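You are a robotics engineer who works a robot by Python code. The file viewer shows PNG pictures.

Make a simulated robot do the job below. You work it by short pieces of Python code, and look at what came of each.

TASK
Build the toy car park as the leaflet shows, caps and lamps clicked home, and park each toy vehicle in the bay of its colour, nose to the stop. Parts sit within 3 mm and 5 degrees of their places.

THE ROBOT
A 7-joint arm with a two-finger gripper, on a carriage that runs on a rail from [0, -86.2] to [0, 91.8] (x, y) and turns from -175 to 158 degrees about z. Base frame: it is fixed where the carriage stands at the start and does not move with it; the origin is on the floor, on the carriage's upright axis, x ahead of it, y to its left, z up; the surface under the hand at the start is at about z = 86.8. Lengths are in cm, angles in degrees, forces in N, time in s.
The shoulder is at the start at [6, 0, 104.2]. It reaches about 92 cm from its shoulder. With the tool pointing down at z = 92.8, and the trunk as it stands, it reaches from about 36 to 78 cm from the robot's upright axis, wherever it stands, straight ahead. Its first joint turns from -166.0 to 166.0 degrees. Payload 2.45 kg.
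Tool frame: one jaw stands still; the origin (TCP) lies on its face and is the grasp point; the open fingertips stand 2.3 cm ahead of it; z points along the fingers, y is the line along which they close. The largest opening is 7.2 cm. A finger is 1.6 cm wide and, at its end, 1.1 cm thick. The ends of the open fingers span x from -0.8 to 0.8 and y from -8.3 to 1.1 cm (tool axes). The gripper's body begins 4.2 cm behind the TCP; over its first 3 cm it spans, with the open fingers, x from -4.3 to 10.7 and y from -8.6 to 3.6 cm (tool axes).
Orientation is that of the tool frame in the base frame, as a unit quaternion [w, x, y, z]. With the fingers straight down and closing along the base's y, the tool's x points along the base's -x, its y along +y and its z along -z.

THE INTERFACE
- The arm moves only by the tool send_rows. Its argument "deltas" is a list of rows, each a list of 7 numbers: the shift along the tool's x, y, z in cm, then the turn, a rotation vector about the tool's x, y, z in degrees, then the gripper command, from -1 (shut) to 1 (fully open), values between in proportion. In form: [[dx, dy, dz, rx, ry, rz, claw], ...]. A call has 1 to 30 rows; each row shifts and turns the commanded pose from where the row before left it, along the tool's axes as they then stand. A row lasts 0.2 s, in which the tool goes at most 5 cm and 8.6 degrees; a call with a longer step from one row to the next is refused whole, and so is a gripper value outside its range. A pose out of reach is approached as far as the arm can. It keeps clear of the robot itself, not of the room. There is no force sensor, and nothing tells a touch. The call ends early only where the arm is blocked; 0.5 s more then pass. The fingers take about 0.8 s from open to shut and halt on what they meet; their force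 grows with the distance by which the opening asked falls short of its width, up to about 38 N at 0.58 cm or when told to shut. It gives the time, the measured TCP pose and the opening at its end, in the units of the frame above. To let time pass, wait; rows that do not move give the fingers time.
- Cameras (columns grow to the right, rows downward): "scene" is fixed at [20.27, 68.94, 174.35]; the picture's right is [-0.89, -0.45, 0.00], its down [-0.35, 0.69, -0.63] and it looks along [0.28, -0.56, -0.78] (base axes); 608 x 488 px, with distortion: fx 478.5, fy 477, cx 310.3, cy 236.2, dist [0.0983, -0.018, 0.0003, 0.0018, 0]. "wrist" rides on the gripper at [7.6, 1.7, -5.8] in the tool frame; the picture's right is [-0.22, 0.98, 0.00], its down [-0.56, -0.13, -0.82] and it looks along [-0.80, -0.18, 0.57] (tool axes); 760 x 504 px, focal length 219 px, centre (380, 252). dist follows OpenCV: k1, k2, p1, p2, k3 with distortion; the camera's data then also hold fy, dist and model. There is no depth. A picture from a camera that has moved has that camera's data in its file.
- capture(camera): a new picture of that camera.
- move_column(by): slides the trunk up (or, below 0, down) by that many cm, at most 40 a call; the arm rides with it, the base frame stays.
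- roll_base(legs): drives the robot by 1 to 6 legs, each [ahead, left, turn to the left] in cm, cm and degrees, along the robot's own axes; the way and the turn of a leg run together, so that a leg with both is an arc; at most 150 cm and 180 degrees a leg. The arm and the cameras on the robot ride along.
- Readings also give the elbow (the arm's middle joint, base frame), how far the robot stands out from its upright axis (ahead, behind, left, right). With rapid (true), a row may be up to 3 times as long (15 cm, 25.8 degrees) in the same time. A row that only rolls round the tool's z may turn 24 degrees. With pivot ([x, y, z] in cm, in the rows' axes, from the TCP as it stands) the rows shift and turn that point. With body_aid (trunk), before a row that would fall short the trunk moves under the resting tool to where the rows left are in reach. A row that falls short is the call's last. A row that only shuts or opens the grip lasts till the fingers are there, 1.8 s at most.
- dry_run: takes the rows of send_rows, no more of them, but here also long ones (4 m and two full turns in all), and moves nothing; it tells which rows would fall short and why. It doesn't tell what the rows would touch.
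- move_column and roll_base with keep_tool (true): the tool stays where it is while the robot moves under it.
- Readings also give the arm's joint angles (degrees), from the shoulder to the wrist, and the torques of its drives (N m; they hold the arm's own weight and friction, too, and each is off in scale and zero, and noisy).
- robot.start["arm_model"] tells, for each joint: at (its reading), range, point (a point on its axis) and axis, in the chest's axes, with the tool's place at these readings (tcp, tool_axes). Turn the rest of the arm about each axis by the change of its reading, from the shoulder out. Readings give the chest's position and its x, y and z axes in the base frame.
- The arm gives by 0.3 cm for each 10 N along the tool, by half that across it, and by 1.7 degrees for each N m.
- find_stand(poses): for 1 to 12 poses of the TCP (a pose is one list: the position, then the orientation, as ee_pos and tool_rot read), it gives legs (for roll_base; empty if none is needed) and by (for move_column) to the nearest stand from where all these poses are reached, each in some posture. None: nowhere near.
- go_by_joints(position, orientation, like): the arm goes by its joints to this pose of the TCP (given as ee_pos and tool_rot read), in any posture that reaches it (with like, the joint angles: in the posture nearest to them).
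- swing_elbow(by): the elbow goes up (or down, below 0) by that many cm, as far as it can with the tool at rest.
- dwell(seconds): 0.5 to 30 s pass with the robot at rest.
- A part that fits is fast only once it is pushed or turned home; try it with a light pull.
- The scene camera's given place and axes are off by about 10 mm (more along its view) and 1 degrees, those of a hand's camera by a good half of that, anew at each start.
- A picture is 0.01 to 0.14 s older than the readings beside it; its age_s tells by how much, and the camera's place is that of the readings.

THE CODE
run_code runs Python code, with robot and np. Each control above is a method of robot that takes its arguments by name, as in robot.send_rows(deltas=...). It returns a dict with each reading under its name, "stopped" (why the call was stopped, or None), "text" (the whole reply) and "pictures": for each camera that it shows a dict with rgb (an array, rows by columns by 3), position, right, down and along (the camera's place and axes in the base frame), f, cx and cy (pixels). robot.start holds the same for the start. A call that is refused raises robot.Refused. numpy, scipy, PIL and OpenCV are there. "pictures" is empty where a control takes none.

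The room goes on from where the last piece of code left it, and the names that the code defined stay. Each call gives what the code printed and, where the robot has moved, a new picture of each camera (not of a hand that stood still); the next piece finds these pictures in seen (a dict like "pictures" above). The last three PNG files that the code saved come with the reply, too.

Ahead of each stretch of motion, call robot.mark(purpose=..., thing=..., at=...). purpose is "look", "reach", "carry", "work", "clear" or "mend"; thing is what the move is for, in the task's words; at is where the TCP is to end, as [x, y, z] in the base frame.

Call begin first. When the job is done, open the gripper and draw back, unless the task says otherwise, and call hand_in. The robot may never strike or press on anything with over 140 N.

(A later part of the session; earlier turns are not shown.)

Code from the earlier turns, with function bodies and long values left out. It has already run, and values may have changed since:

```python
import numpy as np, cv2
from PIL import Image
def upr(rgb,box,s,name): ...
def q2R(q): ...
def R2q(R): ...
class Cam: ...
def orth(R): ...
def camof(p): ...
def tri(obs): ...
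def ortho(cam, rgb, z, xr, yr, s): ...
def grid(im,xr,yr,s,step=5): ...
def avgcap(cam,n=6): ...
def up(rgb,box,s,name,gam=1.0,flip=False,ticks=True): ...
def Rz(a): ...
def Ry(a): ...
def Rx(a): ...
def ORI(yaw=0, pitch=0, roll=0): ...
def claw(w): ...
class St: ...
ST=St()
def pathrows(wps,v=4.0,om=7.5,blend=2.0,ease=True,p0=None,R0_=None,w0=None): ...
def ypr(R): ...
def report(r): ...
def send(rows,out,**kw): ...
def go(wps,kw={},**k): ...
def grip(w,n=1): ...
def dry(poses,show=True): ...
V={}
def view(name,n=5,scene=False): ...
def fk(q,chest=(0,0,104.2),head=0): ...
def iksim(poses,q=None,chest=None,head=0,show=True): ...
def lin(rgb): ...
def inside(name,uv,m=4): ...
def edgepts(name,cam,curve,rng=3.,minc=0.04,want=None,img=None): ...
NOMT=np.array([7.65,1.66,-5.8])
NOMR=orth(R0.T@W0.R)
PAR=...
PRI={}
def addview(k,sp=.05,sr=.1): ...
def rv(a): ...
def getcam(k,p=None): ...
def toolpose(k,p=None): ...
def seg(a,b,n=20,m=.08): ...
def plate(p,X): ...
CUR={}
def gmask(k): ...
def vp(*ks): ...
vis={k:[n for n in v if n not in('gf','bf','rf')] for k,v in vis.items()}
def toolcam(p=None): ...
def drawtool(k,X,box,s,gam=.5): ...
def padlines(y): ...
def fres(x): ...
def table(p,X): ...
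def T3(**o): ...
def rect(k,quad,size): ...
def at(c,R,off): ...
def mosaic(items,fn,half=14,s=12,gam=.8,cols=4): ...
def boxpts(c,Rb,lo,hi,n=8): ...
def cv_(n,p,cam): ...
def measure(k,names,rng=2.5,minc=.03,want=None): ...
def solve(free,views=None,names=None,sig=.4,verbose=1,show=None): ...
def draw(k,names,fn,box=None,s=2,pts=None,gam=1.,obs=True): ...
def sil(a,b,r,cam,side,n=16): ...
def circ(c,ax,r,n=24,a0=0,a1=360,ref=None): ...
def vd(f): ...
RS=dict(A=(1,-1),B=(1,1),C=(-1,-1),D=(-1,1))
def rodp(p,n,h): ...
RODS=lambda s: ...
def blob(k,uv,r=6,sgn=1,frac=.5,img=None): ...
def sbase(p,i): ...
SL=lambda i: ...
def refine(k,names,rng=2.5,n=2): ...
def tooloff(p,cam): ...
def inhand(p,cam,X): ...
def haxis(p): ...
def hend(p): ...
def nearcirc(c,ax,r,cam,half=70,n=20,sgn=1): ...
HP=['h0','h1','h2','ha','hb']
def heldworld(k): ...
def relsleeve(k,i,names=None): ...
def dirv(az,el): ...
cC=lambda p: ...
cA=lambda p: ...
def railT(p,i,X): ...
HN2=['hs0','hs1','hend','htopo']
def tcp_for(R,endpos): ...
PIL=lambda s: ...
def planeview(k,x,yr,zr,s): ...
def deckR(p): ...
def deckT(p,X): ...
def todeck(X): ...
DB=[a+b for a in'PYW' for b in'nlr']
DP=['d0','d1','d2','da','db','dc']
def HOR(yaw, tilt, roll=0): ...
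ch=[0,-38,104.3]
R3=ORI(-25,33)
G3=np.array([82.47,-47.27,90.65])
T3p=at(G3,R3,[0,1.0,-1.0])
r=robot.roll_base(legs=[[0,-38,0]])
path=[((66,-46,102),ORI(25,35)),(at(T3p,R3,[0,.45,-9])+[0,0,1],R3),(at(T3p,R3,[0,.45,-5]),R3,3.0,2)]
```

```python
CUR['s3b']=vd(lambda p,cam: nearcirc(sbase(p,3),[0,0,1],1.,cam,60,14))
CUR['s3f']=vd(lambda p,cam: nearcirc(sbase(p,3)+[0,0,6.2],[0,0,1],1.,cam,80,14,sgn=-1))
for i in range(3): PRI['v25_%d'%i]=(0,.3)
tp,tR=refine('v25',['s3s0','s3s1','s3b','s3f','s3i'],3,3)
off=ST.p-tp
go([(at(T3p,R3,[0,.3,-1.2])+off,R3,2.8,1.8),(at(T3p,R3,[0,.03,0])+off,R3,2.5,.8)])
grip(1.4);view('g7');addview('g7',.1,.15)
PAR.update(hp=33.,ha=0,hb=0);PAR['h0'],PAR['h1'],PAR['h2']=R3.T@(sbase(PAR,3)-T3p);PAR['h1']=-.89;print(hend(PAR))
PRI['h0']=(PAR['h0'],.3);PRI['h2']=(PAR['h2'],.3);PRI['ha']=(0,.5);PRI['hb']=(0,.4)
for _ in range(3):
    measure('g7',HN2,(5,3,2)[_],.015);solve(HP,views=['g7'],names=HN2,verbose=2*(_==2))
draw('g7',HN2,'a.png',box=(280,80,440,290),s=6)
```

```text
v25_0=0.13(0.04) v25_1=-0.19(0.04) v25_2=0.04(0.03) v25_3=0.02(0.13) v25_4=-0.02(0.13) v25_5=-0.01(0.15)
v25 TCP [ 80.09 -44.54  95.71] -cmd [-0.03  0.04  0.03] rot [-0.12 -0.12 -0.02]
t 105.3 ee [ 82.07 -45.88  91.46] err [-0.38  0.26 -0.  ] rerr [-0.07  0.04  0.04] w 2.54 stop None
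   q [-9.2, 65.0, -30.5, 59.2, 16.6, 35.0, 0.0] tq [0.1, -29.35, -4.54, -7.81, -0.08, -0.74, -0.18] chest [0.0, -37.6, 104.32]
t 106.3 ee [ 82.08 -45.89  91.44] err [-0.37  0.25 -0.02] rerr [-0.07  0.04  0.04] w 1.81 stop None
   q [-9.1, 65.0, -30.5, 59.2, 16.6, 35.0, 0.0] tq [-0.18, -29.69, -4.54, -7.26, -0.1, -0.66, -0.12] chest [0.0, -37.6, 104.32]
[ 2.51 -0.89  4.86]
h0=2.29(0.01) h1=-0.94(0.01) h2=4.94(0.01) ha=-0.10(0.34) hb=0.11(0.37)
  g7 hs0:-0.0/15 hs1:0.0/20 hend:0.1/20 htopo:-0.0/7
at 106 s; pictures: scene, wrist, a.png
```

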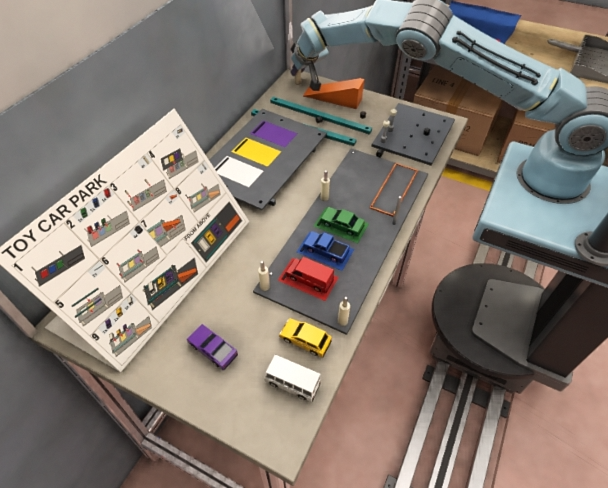

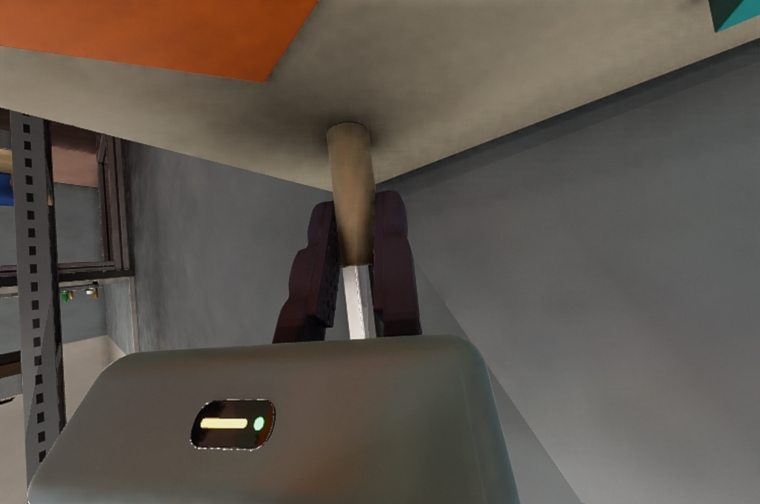

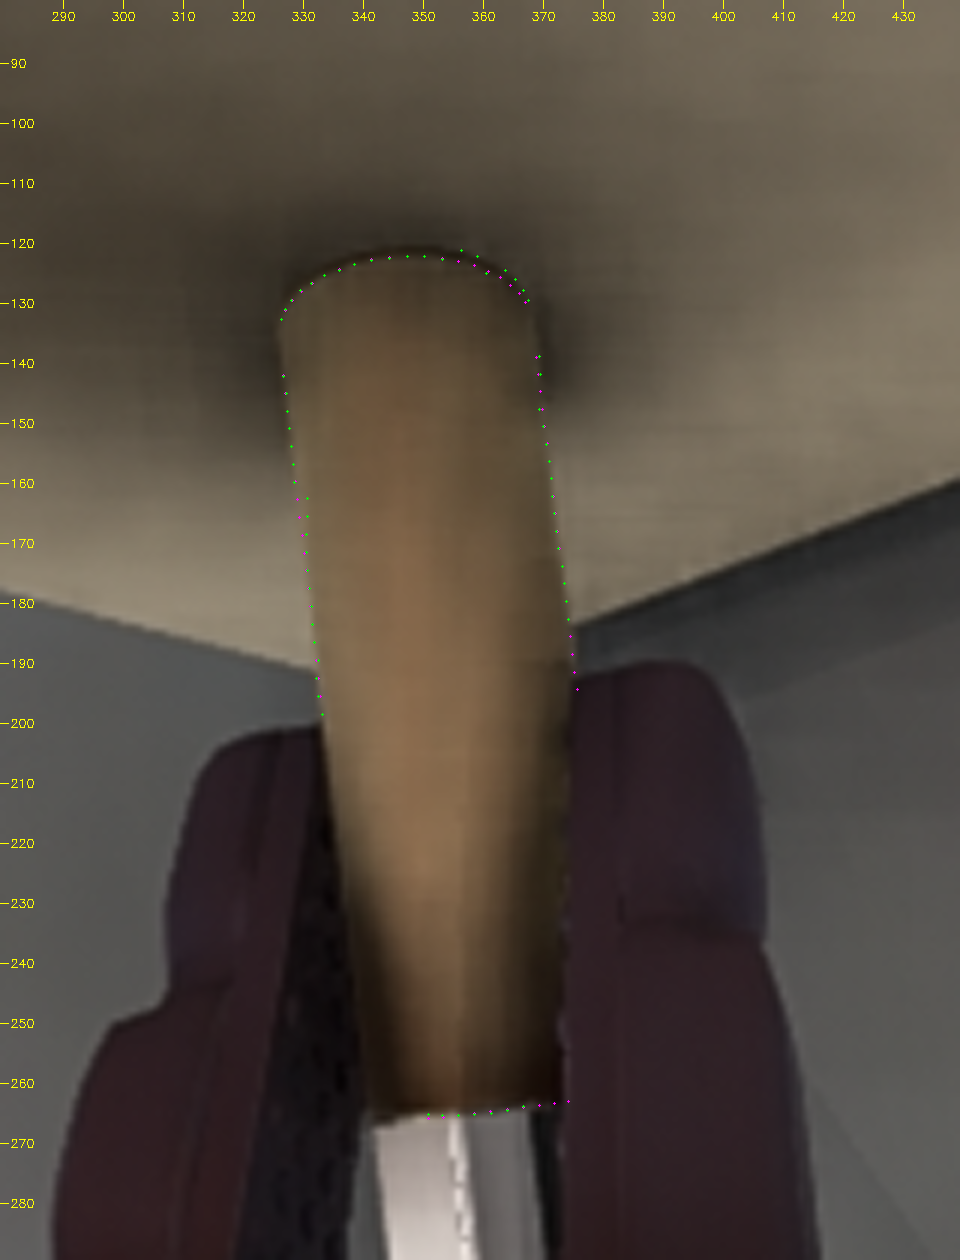

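```python
R3p=ORI(120,33);rC=rodp(PAR,'C',8.9)
robot.mark(purpose='carry',thing='pillar',at=list(tcp_for(R3p,rC-[0,0,8.9])))
p=ST.p.copy();bo=np.array([.12,-.15,0])
path=[(p+[0,0,2.5],None,None,1.5),((79,-44.5,100.5),None),((58,-28,103.5),ORI(45,33)),(tcp_for(R3p,rC+[1.5,-2,3]),R3p),(tcp_for(R3p,rC+[0,0,2.2])+bo,R3p),(tcp_for(R3p,rC+[0,0,.9])+bo,R3p,None,1.2)]
go(path);view('v26',scene=True);addview('v26',.15,.15)
draw('v26',HN2+RODS('C')+['pn','gr','gn','rn','bn']+PIL('D'),'a.png',box=(150,0,600,330),s=3)
```

```text
t 112.0 ee [ 34.81  -7.36 102.01] err [-0.35  0.16  0.01] rerr [-0.15 -0.06  0.09] w 1.81 stop None
   q [11.5, 31.4, 57.3, 123.0, 1.7, 38.3, -99.0] tq [0.1, -14.49, 4.28, -5.6, 0.38, -0.19, -0.1] chest [0.0, -37.61, 104.29]
at 112 s; pictures: scene, wrist, a.png
```

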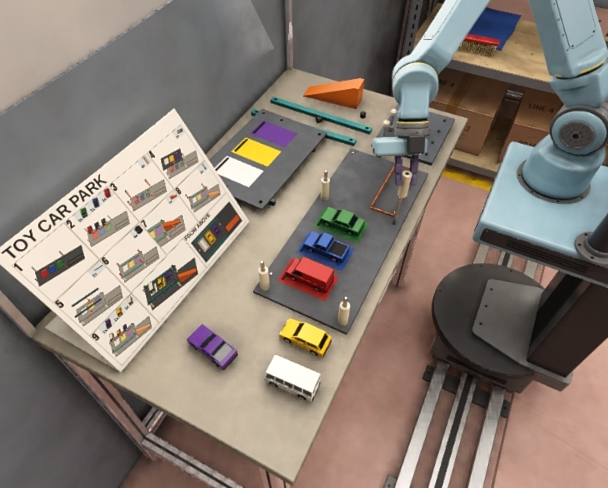

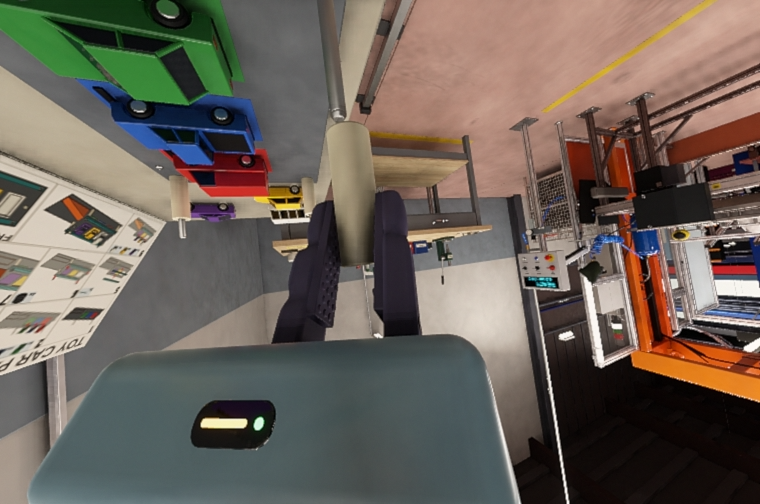

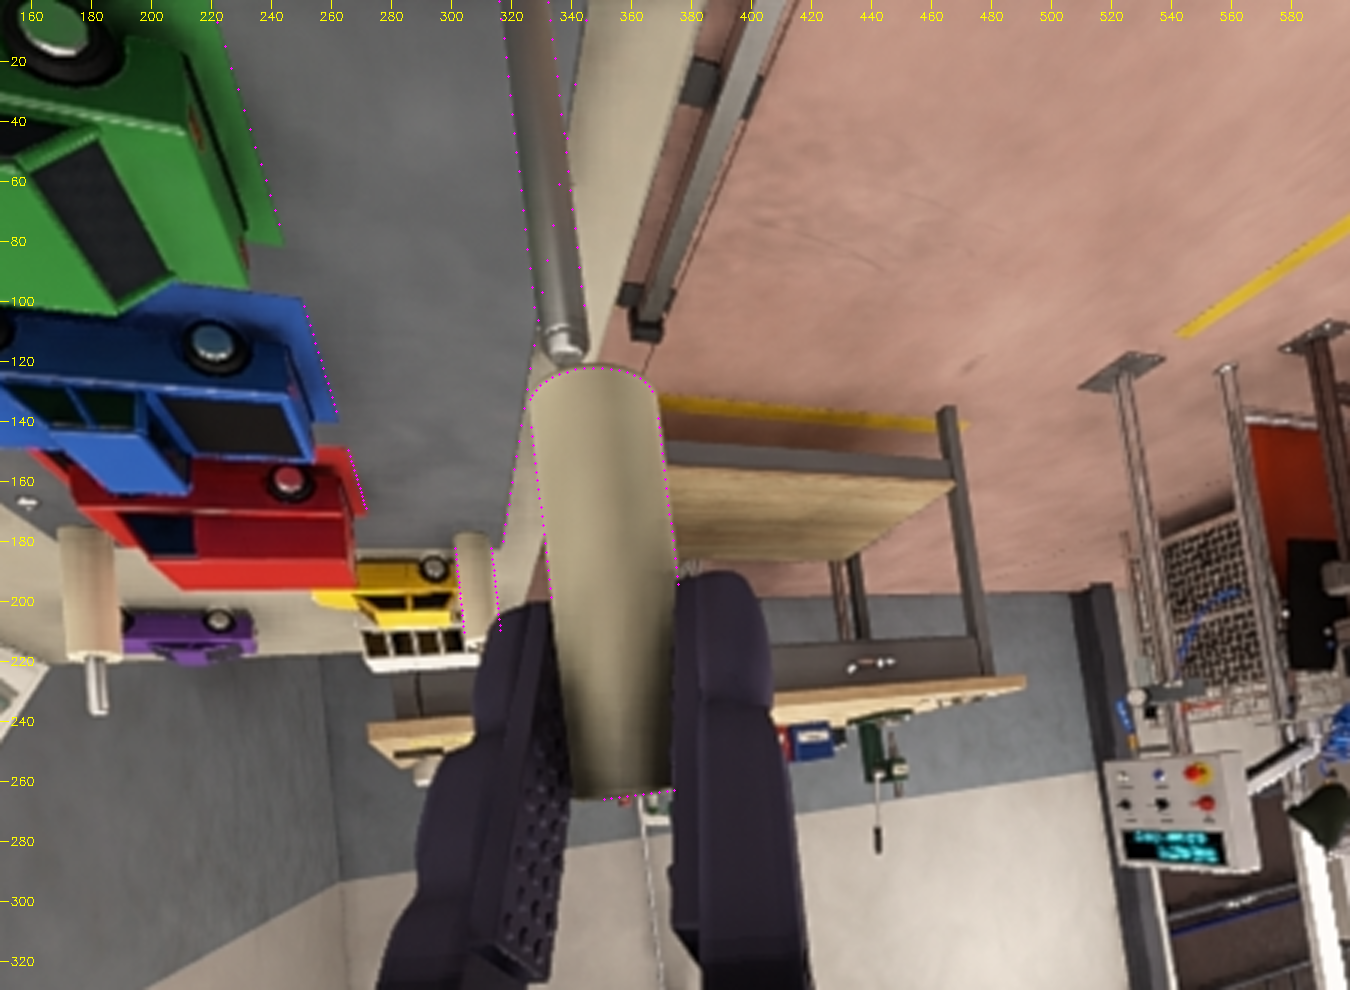

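```python
refine('v26',RODS('C')+PIL('BD')+['pn','gn','rn','bn','tipC','tipB','upB0','upB1','pf'],3,3)
PRI['h0']=(2.35,.1);PRI['h2']=(4.93,.1)
for _ in range(2):
    measure('v26',HN2,2);solve(HP,views=['v26'],names=HN2,verbose=2*_)
e,a=heldworld('v26');print(e,a.round(3),rC)
draw('v26',HN2+vis['v26'],'a.png',box=(290,60,400,170),s=8)
```

```text
v26_0=0.09(0.02) v26_1=-0.11(0.03) v26_2=-0.00(0.03) v26_3=-0.19(0.05) v26_4=0.02(0.06) v26_5=0.19(0.03)
v26 TCP [ 34.71  -7.47 101.98] -cmd [-0.44  0.05 -0.02] rot [-0.27 -0.12  0.28]
h0=2.33(0.01) h1=-0.91(0.01) h2=4.90(0.01) ha=0.02(0.34) hb=-0.24(0.38)
  v26 hs0:0.3/16 hs1:-0.2/16 hend:-0.1/19 htopo:0.1/7
[35.15 -6.42 96.6 ] [ 0. -0. -1.] [35.46 -6.23 95.71]
at 112 s; pictures: a.png
```

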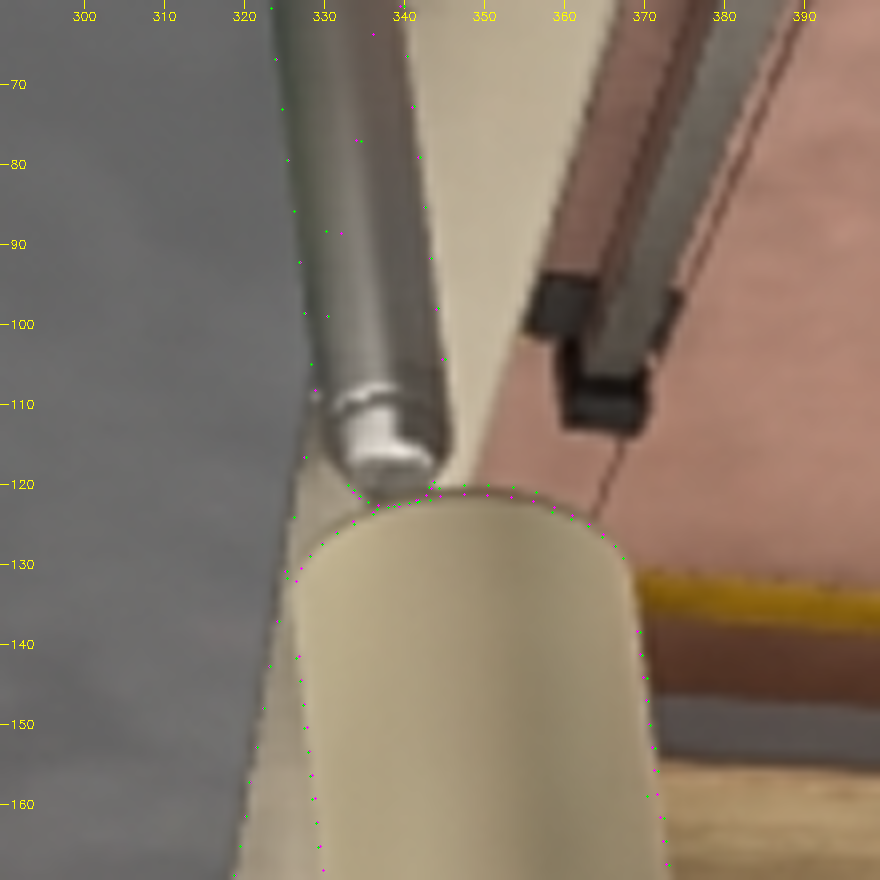

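```python
p=ST.p+[.32,.19,0]
go([(p+[0,0,-.2],None,None,.5),(p+[0,0,-.65],None,None,.5)]);view('v27');addview('v27',.15,.15)
refine('v27',RODS('C')+PIL('BD')+['pn','gn','rn','bn','tipB','upB0','upB1','pf'],3,3)
e,a=heldworld('v27');print(e,a.round(3),rC)
```

```text
t 113.0 ee [ 35.17  -7.25 101.31] err [-0.31  0.08 -0.04] rerr [-0.18 -0.04 -0.01] w 1.81 stop None
   q [10.5, 32.4, 56.3, 122.6, 1.2, 37.6, -98.7] tq [-0.68, -14.7, 4.25, -5.57, 0.23, -0.18, -0.1] chest [0.0, -37.6, 104.29]
v27_0=0.13(0.02) v27_1=-0.10(0.04) v27_2=0.09(0.05) v27_3=-0.17(0.08) v27_4=-0.06(0.06) v27_5=0.09(0.03)
v27 TCP [ 35.11  -7.21 101.39] -cmd [-0.37  0.12  0.04] rot [-0.36 -0.06  0.21]
[35.54 -6.17 96.01] [-0. -0. -1.] [35.46 -6.23 95.71]
at 113 s; pictures: scene, wrist
```

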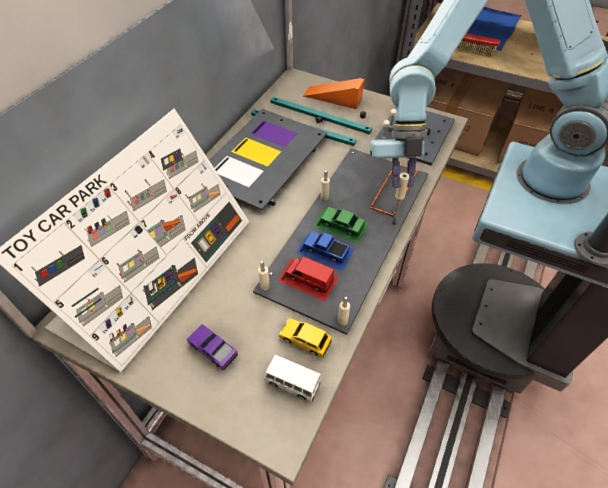

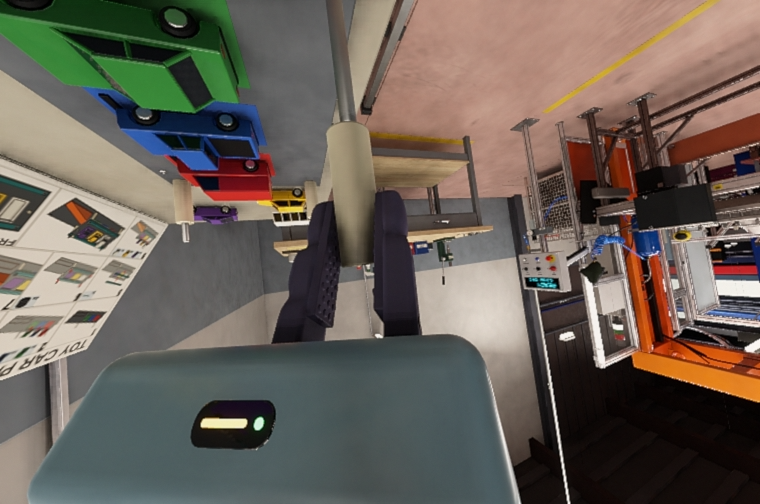

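```python
p=ST.p+[-.06,-.04,0]
go([(p+[0,0,-1.3],None,None,.6),(p+[0,0,-8.0],None,None,2.2),(p+[0,0,-9.12],None,None,.8)]);view('p5',3)
robot.mark(purpose='clear',thing='pillar',at=list(ST.p+[3,-6,9]))
grip(2.9);p=ST.p.copy();R=ST.R
go([(at(p,R,[0,.3,-.4]),None,None,1),(at(p,R,[0,.3,-5])+[0,0,1],None,3.0,2.5),(at(p,R,[0,.3,-8])+[1,0,3],None)]);view('v28',scene=True)
```

```text
t 115.0 ee [35.1  -7.28 92.15] err [-0.32  0.09 -0.08] rerr [-0.15 -0.06  0.09] w 1.81 stop None
   q [4.3, 43.3, 48.5, 126.1, -0.3, 22.2, -96.2] tq [-0.07, -16.79, 4.9, -3.05, 0.22, -0.19, -0.08] chest [-0.01, -37.61, 104.29]
t 115.6 ee [35.09 -7.29 92.15] err [-0.33  0.08 -0.08] rerr [-0.15 -0.06  0.09] w 2.92 stop None
   q [4.4, 43.3, 48.6, 126.1, -0.3, 22.1, -96.2] tq [-0.52, -17.54, 4.69, -3.85, 0.14, -0.07, -0.11] chest [-0.01, -37.6, 104.29]
t 117.4 ee [ 38.06 -11.28 101.92] err [-0.28  0.01 -0.02] rerr [ 0.28 -0.14 -0.16] w 3.01 stop None
   q [18.0, 32.6, 57.2, 121.5, -0.8, 43.0, -105.2] tq [-0.64, -14.34, 4.21, -5.81, 0.34, 0.01, -0.09] chest [-0.01, -37.6, 104.31]
at 117 s; pictures: scene, wrist
```

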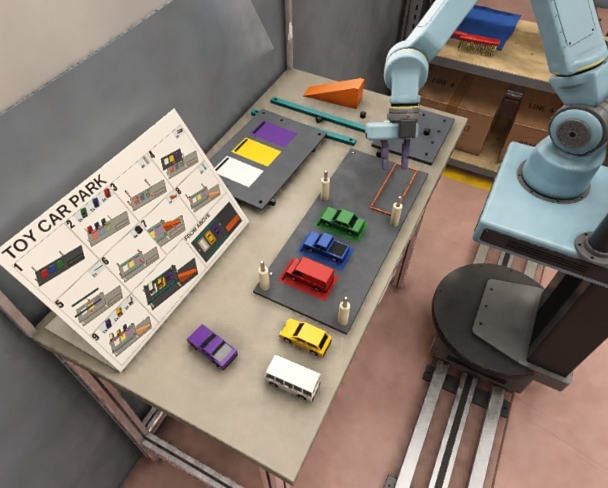

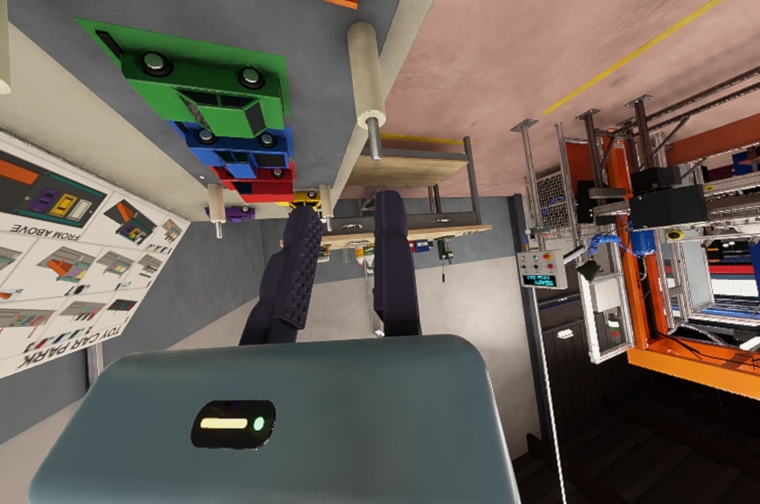

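```python
HM=np.vstack([boxpts(np.zeros(3),np.eye(3),(-2,-8.6,-8.5),(2,2.9,-4.2),10),circ([0,0,-9.5],[0,0,1],4.2,40),circ([0,0,-12],[0,0,1],4.2,40),boxpts(NOMT,NOMR,(-1.25,-1.25,-2.4),(1.25,1.25,0),5),circ([0,0,-18.2],[0,0,1],4.2,40)])
tiles=[]
for k in('v0','v1','v14','v22','v28','v4'):
    tp,tR=toolpose(k);V['Stmp']=dict(rgb=V[k]['scene']);u=getcam('S').proj(tp+tR@[1,-1,-9])
    box=(int(u[0])-45,max(0,int(u[1])-45),int(u[0])+45,max(0,int(u[1])-45)+90)
    tiles.append(draw('Stmp',[],None,box,6,pts=HM@tR.T+tp,gam=.7))
Image.fromarray(np.vstack([np.hstack(tiles[:3]),np.hstack(tiles[3:])])).save('a.png')
```

```text
at 117 s; pictures: a.png
```

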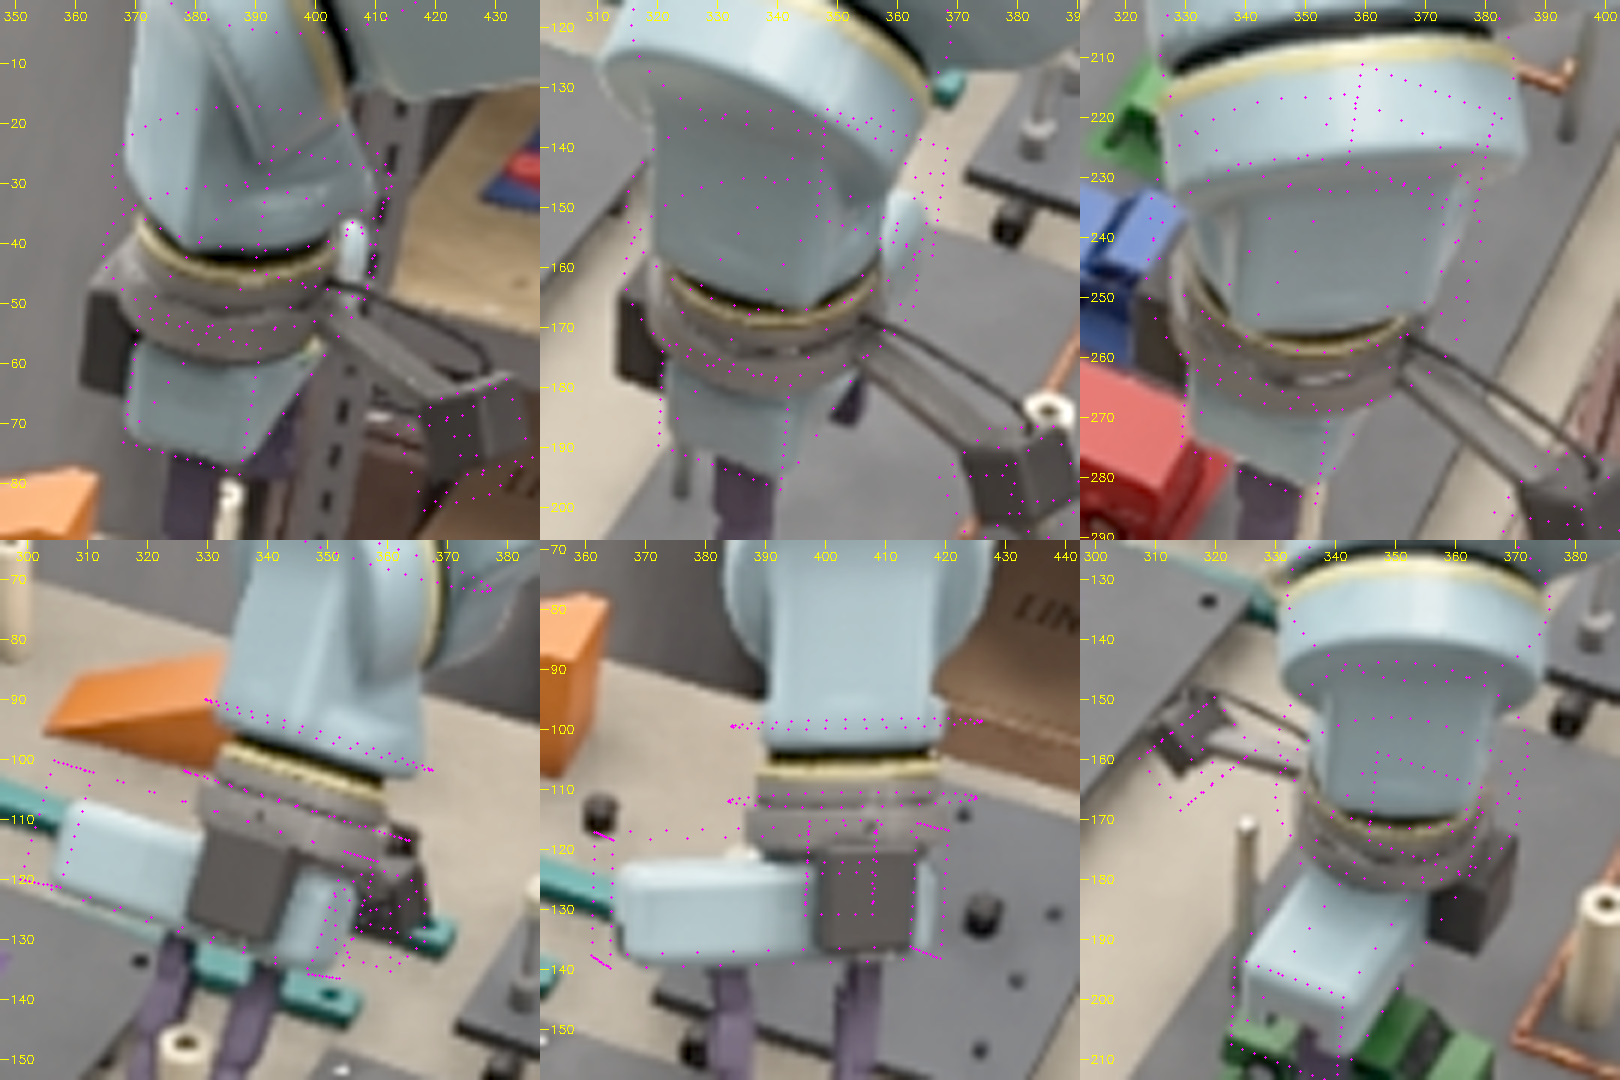

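```python
YH=3.0;TH=19.5
Rd=HOR(YH,TH,-1)
E0=deckT(PAR,[-10.5,-10.5*np.tan(np.radians(YH-PAR['dc'])),-.6]);print('edge',E0)
Td=at(E0,Rd,[0,0,-(2.3-1.55)]);print('TCP in',Td)
fw=Rz(YH)@[1,0,0]
bo=np.array([.25,-.1,0])
path=[((50,-17,103),HOR(15,50,-15)),(Td-2.5*fw+[0,-2,9],HOR(6,27,-1),1.8),(Td-2.7*fw+[0,-.3,4]+bo,Rd),(Td-2.7*fw+[0,0,1.2]+bo,Rd,None,1.5)]
dry([(w[0],w[1]) for w in path]+[(Td,Rd),(Td+[0,0,4],HOR(YH,11)),(Td+[0,0,11],HOR(YH,-3)),((45,-9,99),HOR(5,-3)),((33.3,7.3,98),HOR(5.6,-3)),((33.3,7.3,93),HOR(5.6,-3))])
iksim([(w[0],w[1]) for w in path]+[(Td,Rd),(Td+[0,0,4],HOR(YH,11)),(Td+[0,0,11],HOR(YH,-3)),((45,-9,99),HOR(5,-3)),((33.3,7.3,98),HOR(5.6,-3)),((33.3,7.3,93),HOR(5.6,-3))]);
```

```text
edge [ 63.71 -12.34  87.61]
TCP in [ 63.01 -12.38  87.86]
every row is in reach
[ 50. -17. 103.] [117. -10. -39.] q [-56.  21. -33. 129. -24.  -7. -63.] elb [ 17. -24. 141.] err 0.0 
[ 60.51 -14.51  96.86] [ 96.  -1. -63.] q [-62.  48. -45. 119.  15. -39. -47.] elb [ 23. -11. 129.] err 0.0 
[ 60.56 -12.92  91.86] [ 93.  -1. -70.] q [-66.  60. -46. 118.  32. -48. -43.] elb [ 23.  -5. 122.] err 0.0 
[ 60.56 -12.62  89.06] [ 93.  -1. -70.] q [-66.  64. -45. 116.  35. -50. -42.] elb [ 24.  -4. 119.] err 0.0 
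[ 63.01 -12.38  87.86] [ 93.  -1. -70.] q [-63.  67. -45. 111.  34. -48. -43.] elb [ 26.  -4. 118.] err 0.0 
[ 63.01 -12.38  91.86] [ 93.  -0. -79.] q [-66.  67. -48. 113.  41. -55. -41.] elb [ 24.  -4. 118.] err 0.0 
[ 63.01 -12.38  98.86] [ 93.  -0. -93.] q [-70.  67. -55. 115.  51. -64. -39.] elb [ 22.  -3. 118.] err 0.0 
[45. -9. 99.] [ 95.  -0. -93.] q [-95.  63. -54. 137.  66. -69. -38.] elb [  6.  -0. 121.] err 0.0 
[33.3  7.3 98. ] [ 96.  -0. -93.] q [-114.   64.  -49.  118.  101.  -58.  -79.] elb [ -7.  -2. 120.] err 0.0 
[33.3  7.3 93. ] [ 96.  -0. -93.] q [-113.   70.  -47.  116.  104.  -58.  -75.] elb [ -7.  -0. 115.] err 0.0
at 117 s; pictures: scene, wrist
```

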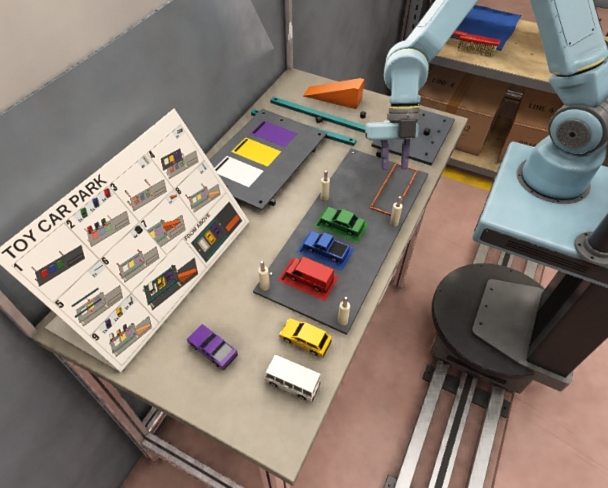

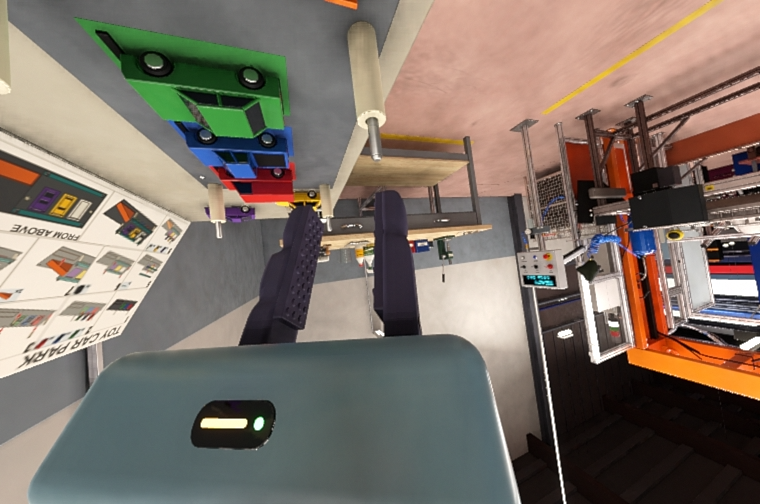

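```python
robot.mark(purpose='reach',thing='deck',at=list(Td))
go(path[:2]+[(Td-2.7*fw+[0,-.6,6]+bo,Rd,None,2)]);view('v29',scene=True);addview('v29',.12,.15)
def armclear(q=None,chest=None):
    q=ST.last['joint angles'] if q is None else q;a,b,pts,axs=fk(q,ST.last['chest position'] if chest is None else chest)
    L=seg(pts[3],pts[5],30,0)
    for n in RS:
        P_=seg(rodp(PAR,n,0),rodp(PAR,n,8.9),10,0);print(n,'%.1f'%np.linalg.norm(L[:,None]-P_[None],axis=2).min(),end=' ')
    print('elbow',pts[3],'wrist',pts[5])
armclear();print(ST.last['elbow'])
for q in iksim([(Td-2.7*fw+[0,0,1.2],Rd),(Td,Rd),(Td+[0,0,4],HOR(YH,11)),(Td+[0,0,11],HOR(YH,-3)),((45,-9,99),HOR(5,-3))],show=False): armclear(q)
```

```text
t 121.5 ee [ 60.28 -13.06  93.85] err [-0.28  0.16 -0.01] rerr [ 0.07 -0.07  0.01] w 1.81 stop None
   q [-67.1, 57.8, -47.8, 118.8, 30.3, -46.7, -44.1] tq [-0.03, -21.75, -7.1, -3.28, 0.36, -0.68, -0.08] chest [0.0, -37.61, 104.31]
A 13.6 B 38.5 C 11.3 D 36.3 elbow [ 22.5   -5.81 123.77] wrist [ 43.32 -14.12 100.04]
[22.3, -5.92, 123.57]
A 12.5 B 37.3 C 7.8 D 33.6 elbow [ 23.51  -4.02 119.39] wrist [ 43.21 -13.41  95.12]
A 10.3 B 36.3 C 8.2 D 33.2 elbow [ 25.45  -4.39 117.75] wrist [ 45.91 -13.27  93.92]
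A 10.9 B 36.6 C 8.3 D 33.1 elbow [ 23.83  -3.59 118.  ] wrist [ 45.2  -13.31  95.33]
A 11.4 B 36.9 C 9.2 D 33.2 elbow [ 21.67  -2.62 118.19] wrist [ 44.9  -13.32  97.91]
A 27.0 B 42.7 C 9.9 D 34.3 elbow [  5.68  -0.21 120.53] wrist [ 26.93 -10.58  98.05]
at 122 s; pictures: scene, wrist
```

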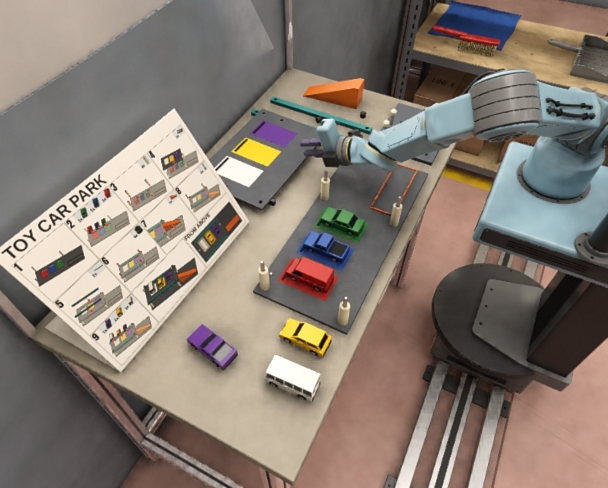

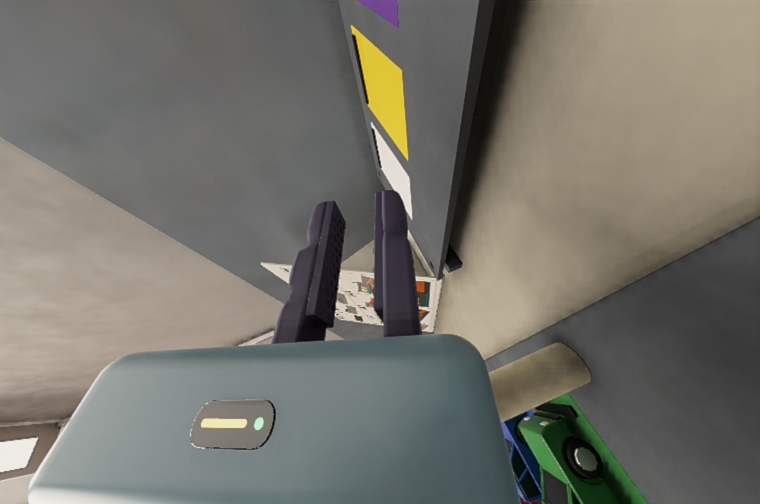

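```python
refine('v29',['dn','dnb','Yn','Yl','Yr','Wn','Wr','Pl','Pn','pf']+PIL('A'),3,3)
go([(Td-2.6*fw+[0,0,2]+bo,Rd,None,2),(Td-2.3*fw+[0,0,.6]+bo,Rd,None,1)]);view('v30',scene=True);addview('v30',.12,.15)
tp,tR=refine('v30',['dn','dnb','pf']+PIL('A'),3,3)
draw('v30',vis['v30'],'a.png',box=(280,0,660,420),s=3,gam=.7)
```

```text
v29_0=0.04(0.02) v29_1=-0.15(0.03) v29_2=0.12(0.02) v29_3=-0.00(0.08) v29_4=0.07(0.06) v29_5=-0.04(0.08)
v29 TCP [ 60.33 -12.96  93.85] -cmd [-0.23  0.26 -0.01] rot [ 0.01  0.04 -0.05]
t 123.0 ee [ 60.69 -12.39  88.29] err [-0.27  0.21 -0.17] rerr [0.06 0.06 0.02] w 1.81 stop None
   q [-66.0, 65.3, -45.1, 116.0, 34.8, -49.9, -41.1] tq [-0.19, -22.61, -7.73, -2.48, 0.53, -0.82, -0.09] chest [0.0, -37.6, 104.31]
v30_0=0.06(0.07) v30_1=-0.00(0.12) v30_2=0.10(0.02) v30_3=0.03(0.08) v30_4=-0.03(0.15) v30_5=-0.00(0.15)
v30 TCP [ 60.5  -12.37  88.42] -cmd [-0.46  0.23 -0.05] rot [ 0.09 -0.05 -0.06]
at 123 s; pictures: scene, wrist, a.png
```

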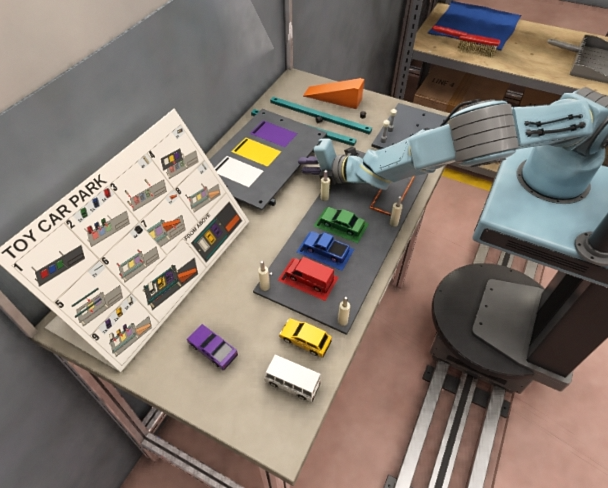

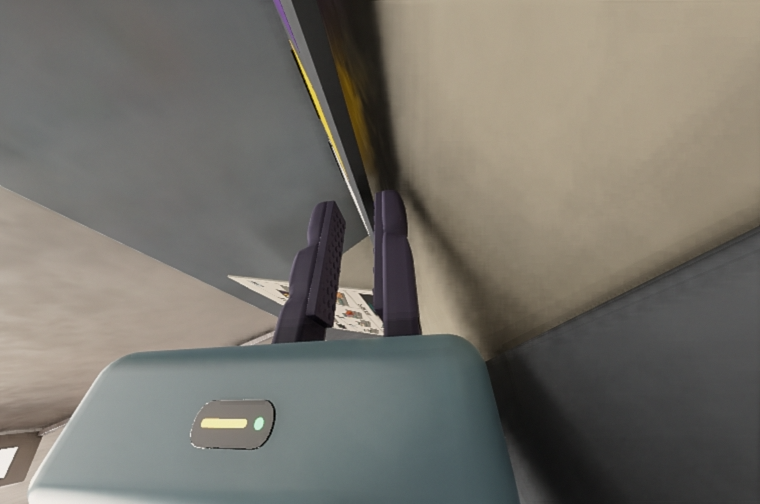

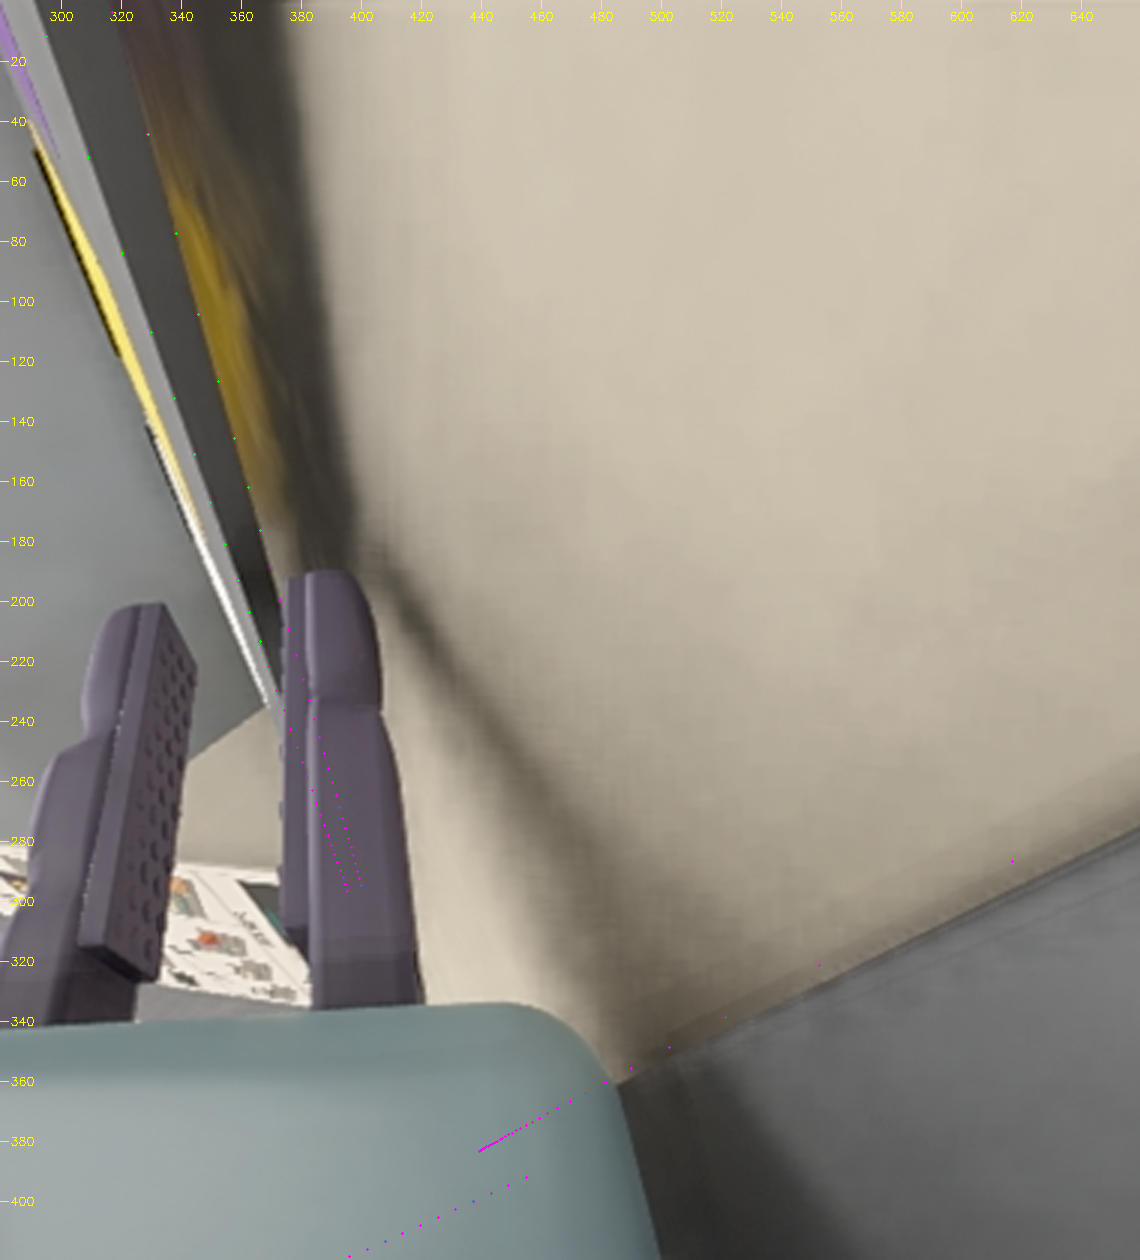

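```python
bo=np.array([.3,-.22,.04])
go([(Td-1.5*fw+[0,0,.12]+bo,Rd,None,.8),(Td+.1*fw+bo,Rd,1.5,.7)]);view('v31',scene=True);addview('v31',.12,.15)
draw('v31',['dn','dnb'],'a.png',box=(280,0,560,420),s=3,gam=.6)
V['S4']=dict(rgb=V['v31']['scene']);draw('S4',['dn','df','dr','Pn','Yn','Wn'],'b.png',box=(200,90,400,230),s=6,obs=False)
```

```text
t 124.5 ee [ 63.04 -12.59  87.81] err [-0.37  0.   -0.09] rerr [0.06 0.06 0.02] w 1.48 stop None
   q [-63.3, 66.8, -45.0, 111.5, 33.3, -47.7, -41.9] tq [-0.17, -23.54, -8.24, -3.01, 0.49, -0.86, -0.08] chest [0.0, -37.6, 104.3]
at 125 s; pictures: scene, wrist, a.png, b.png
```

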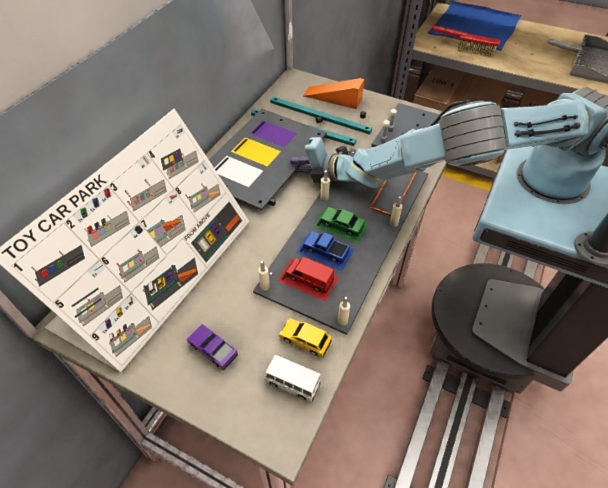

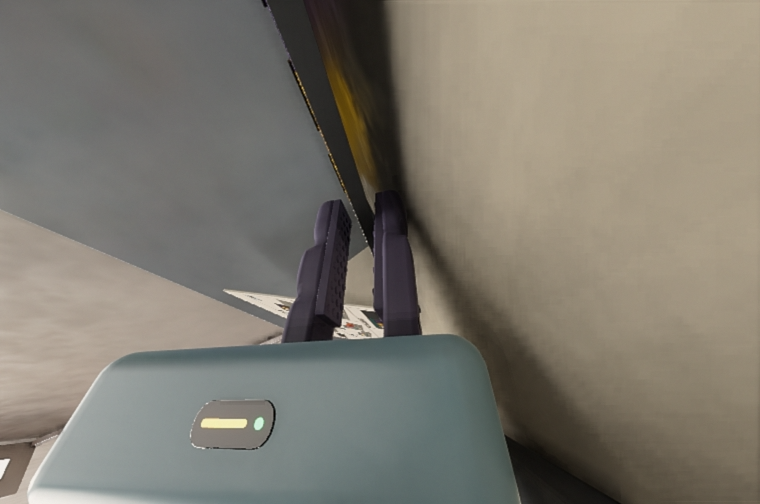

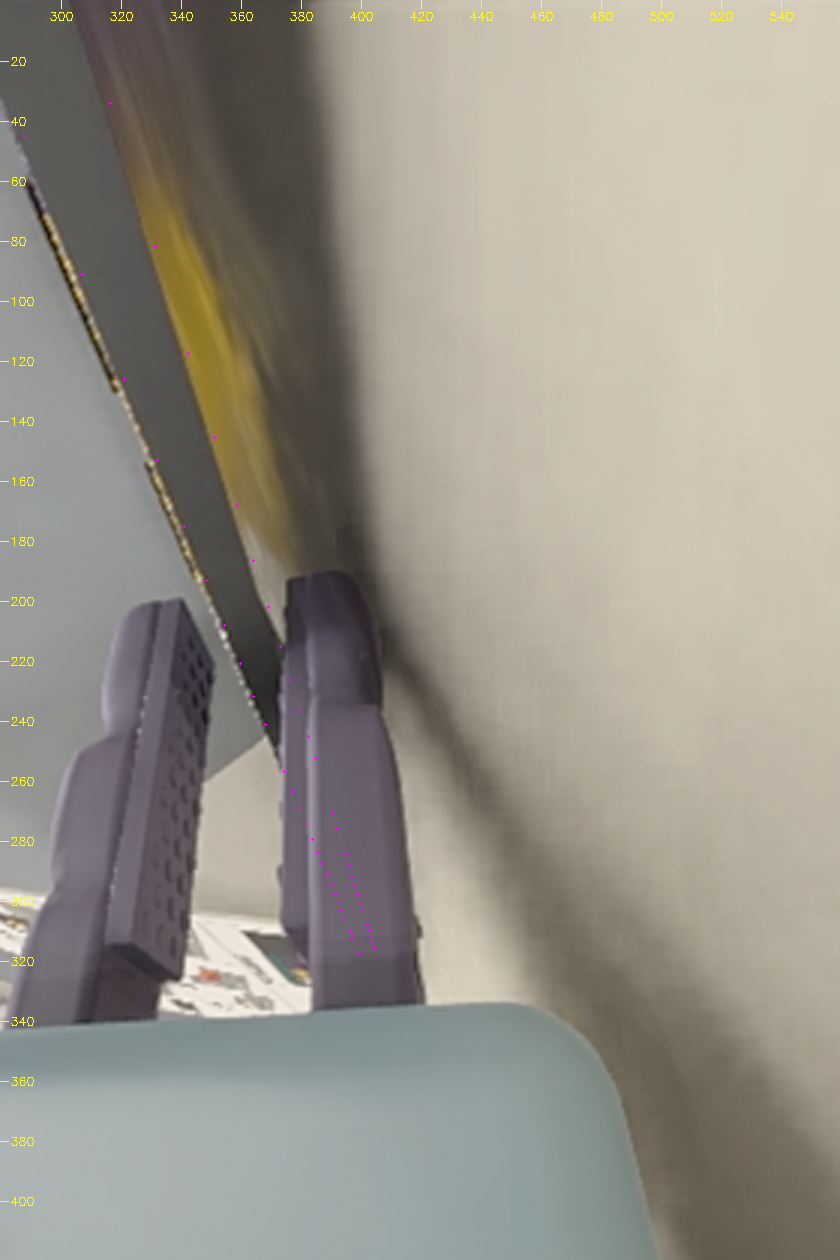

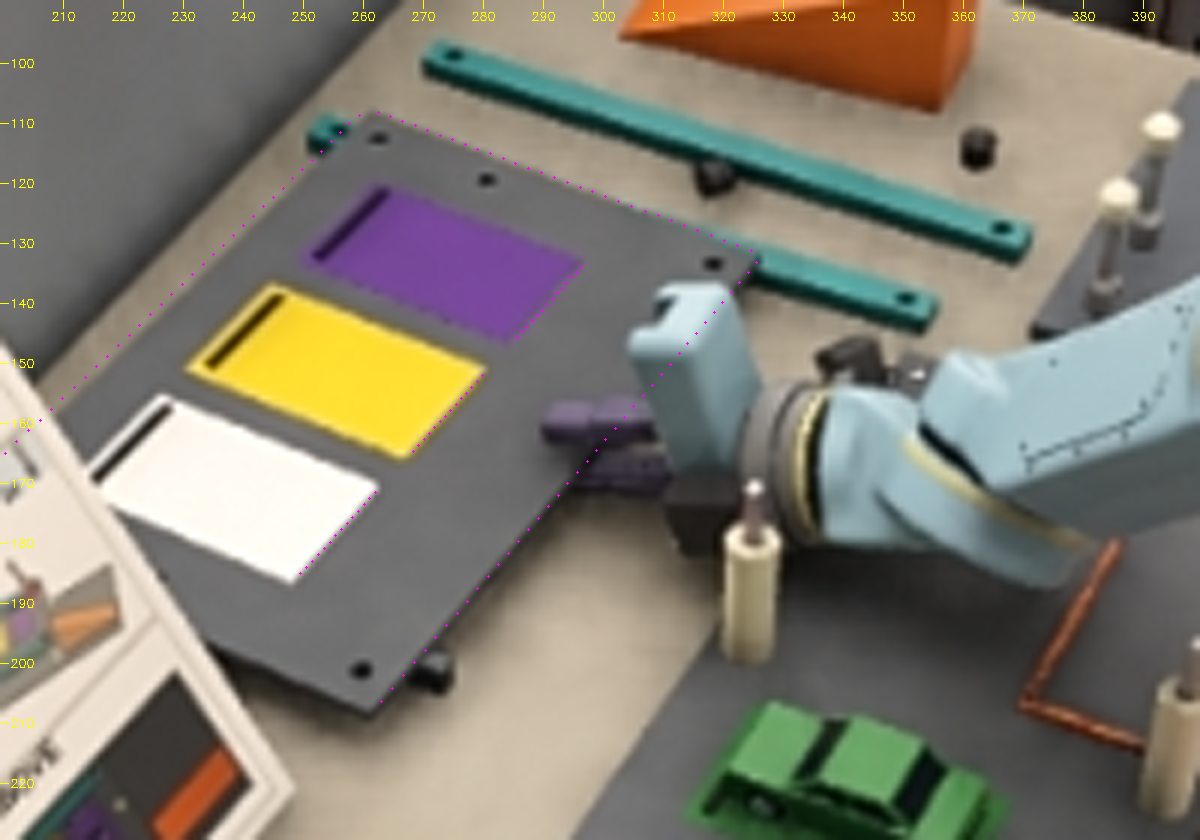

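```python
DS=DB+['dr','df','dn']
PAR['dxf']=10.55
def fitscene(k,free,names=DS,rngs=(2.5,1.5,1.5),v=1):
    for i,rng in enumerate(rngs):
        measure(k,names,rng,.03);solve(free,views=[k],names=names,verbose=v*(i==len(rngs)-1))
fitscene('S0',['d0','d1','dc','dxf'],v=2)
D0={n:PAR[n] for n in DP}
fitscene('S4',['d0','d1','dc'],v=2)
PRI['v31_2']=(0,.2)
tp,tR=refine('v31',['dn','dnb'],5,3)
print('edge in tool',tR.T@(deckT(PAR,[-10.5,-1.03,-.6])-tp))
```

```text
d0=74.23(0.02) d1=-11.74(0.02) dc=-2.48(0.12) dxf=10.41(0.05)
  S0 Pn:-0.0/14 Pl:0.0/12 Pr:-0.0/14 Yn:0.1/14 Yl:0.1/14 Yr:-0.1/14 Wn:0.0/14 Wl:0.2/12 Wr:-0.1/14 dn:-0.1/40 dr:-0.1/29 df:0.0/30
d0=74.33(0.02) d1=-11.74(0.02) dc=-2.42(0.12)
  S4 Pn:-0.1/14 Pl:0.0/12 Pr:-0.0/14 Yn:0.0/14 Yl:0.1/14 Yr:-0.1/14 Wn:0.0/14 Wl:0.2/12 Wr:-0.1/14 dr:-0.0/30 df:0.0/32 dn:-0.1/31
v31_0=0.01(0.07) v31_1=-0.00(0.12) v31_2=-0.04(0.02) v31_3=0.01(0.10) v31_4=0.00(0.15) v31_5=0.01(0.15)
v31 TCP [ 62.88 -12.43  87.87] -cmd [-0.52  0.16 -0.03] rot [ 0.08  0.13 -0.02]
edge in tool [-0.06 -0.07  0.95]
at 125 s; pictures: none, as the robot has not moved
```

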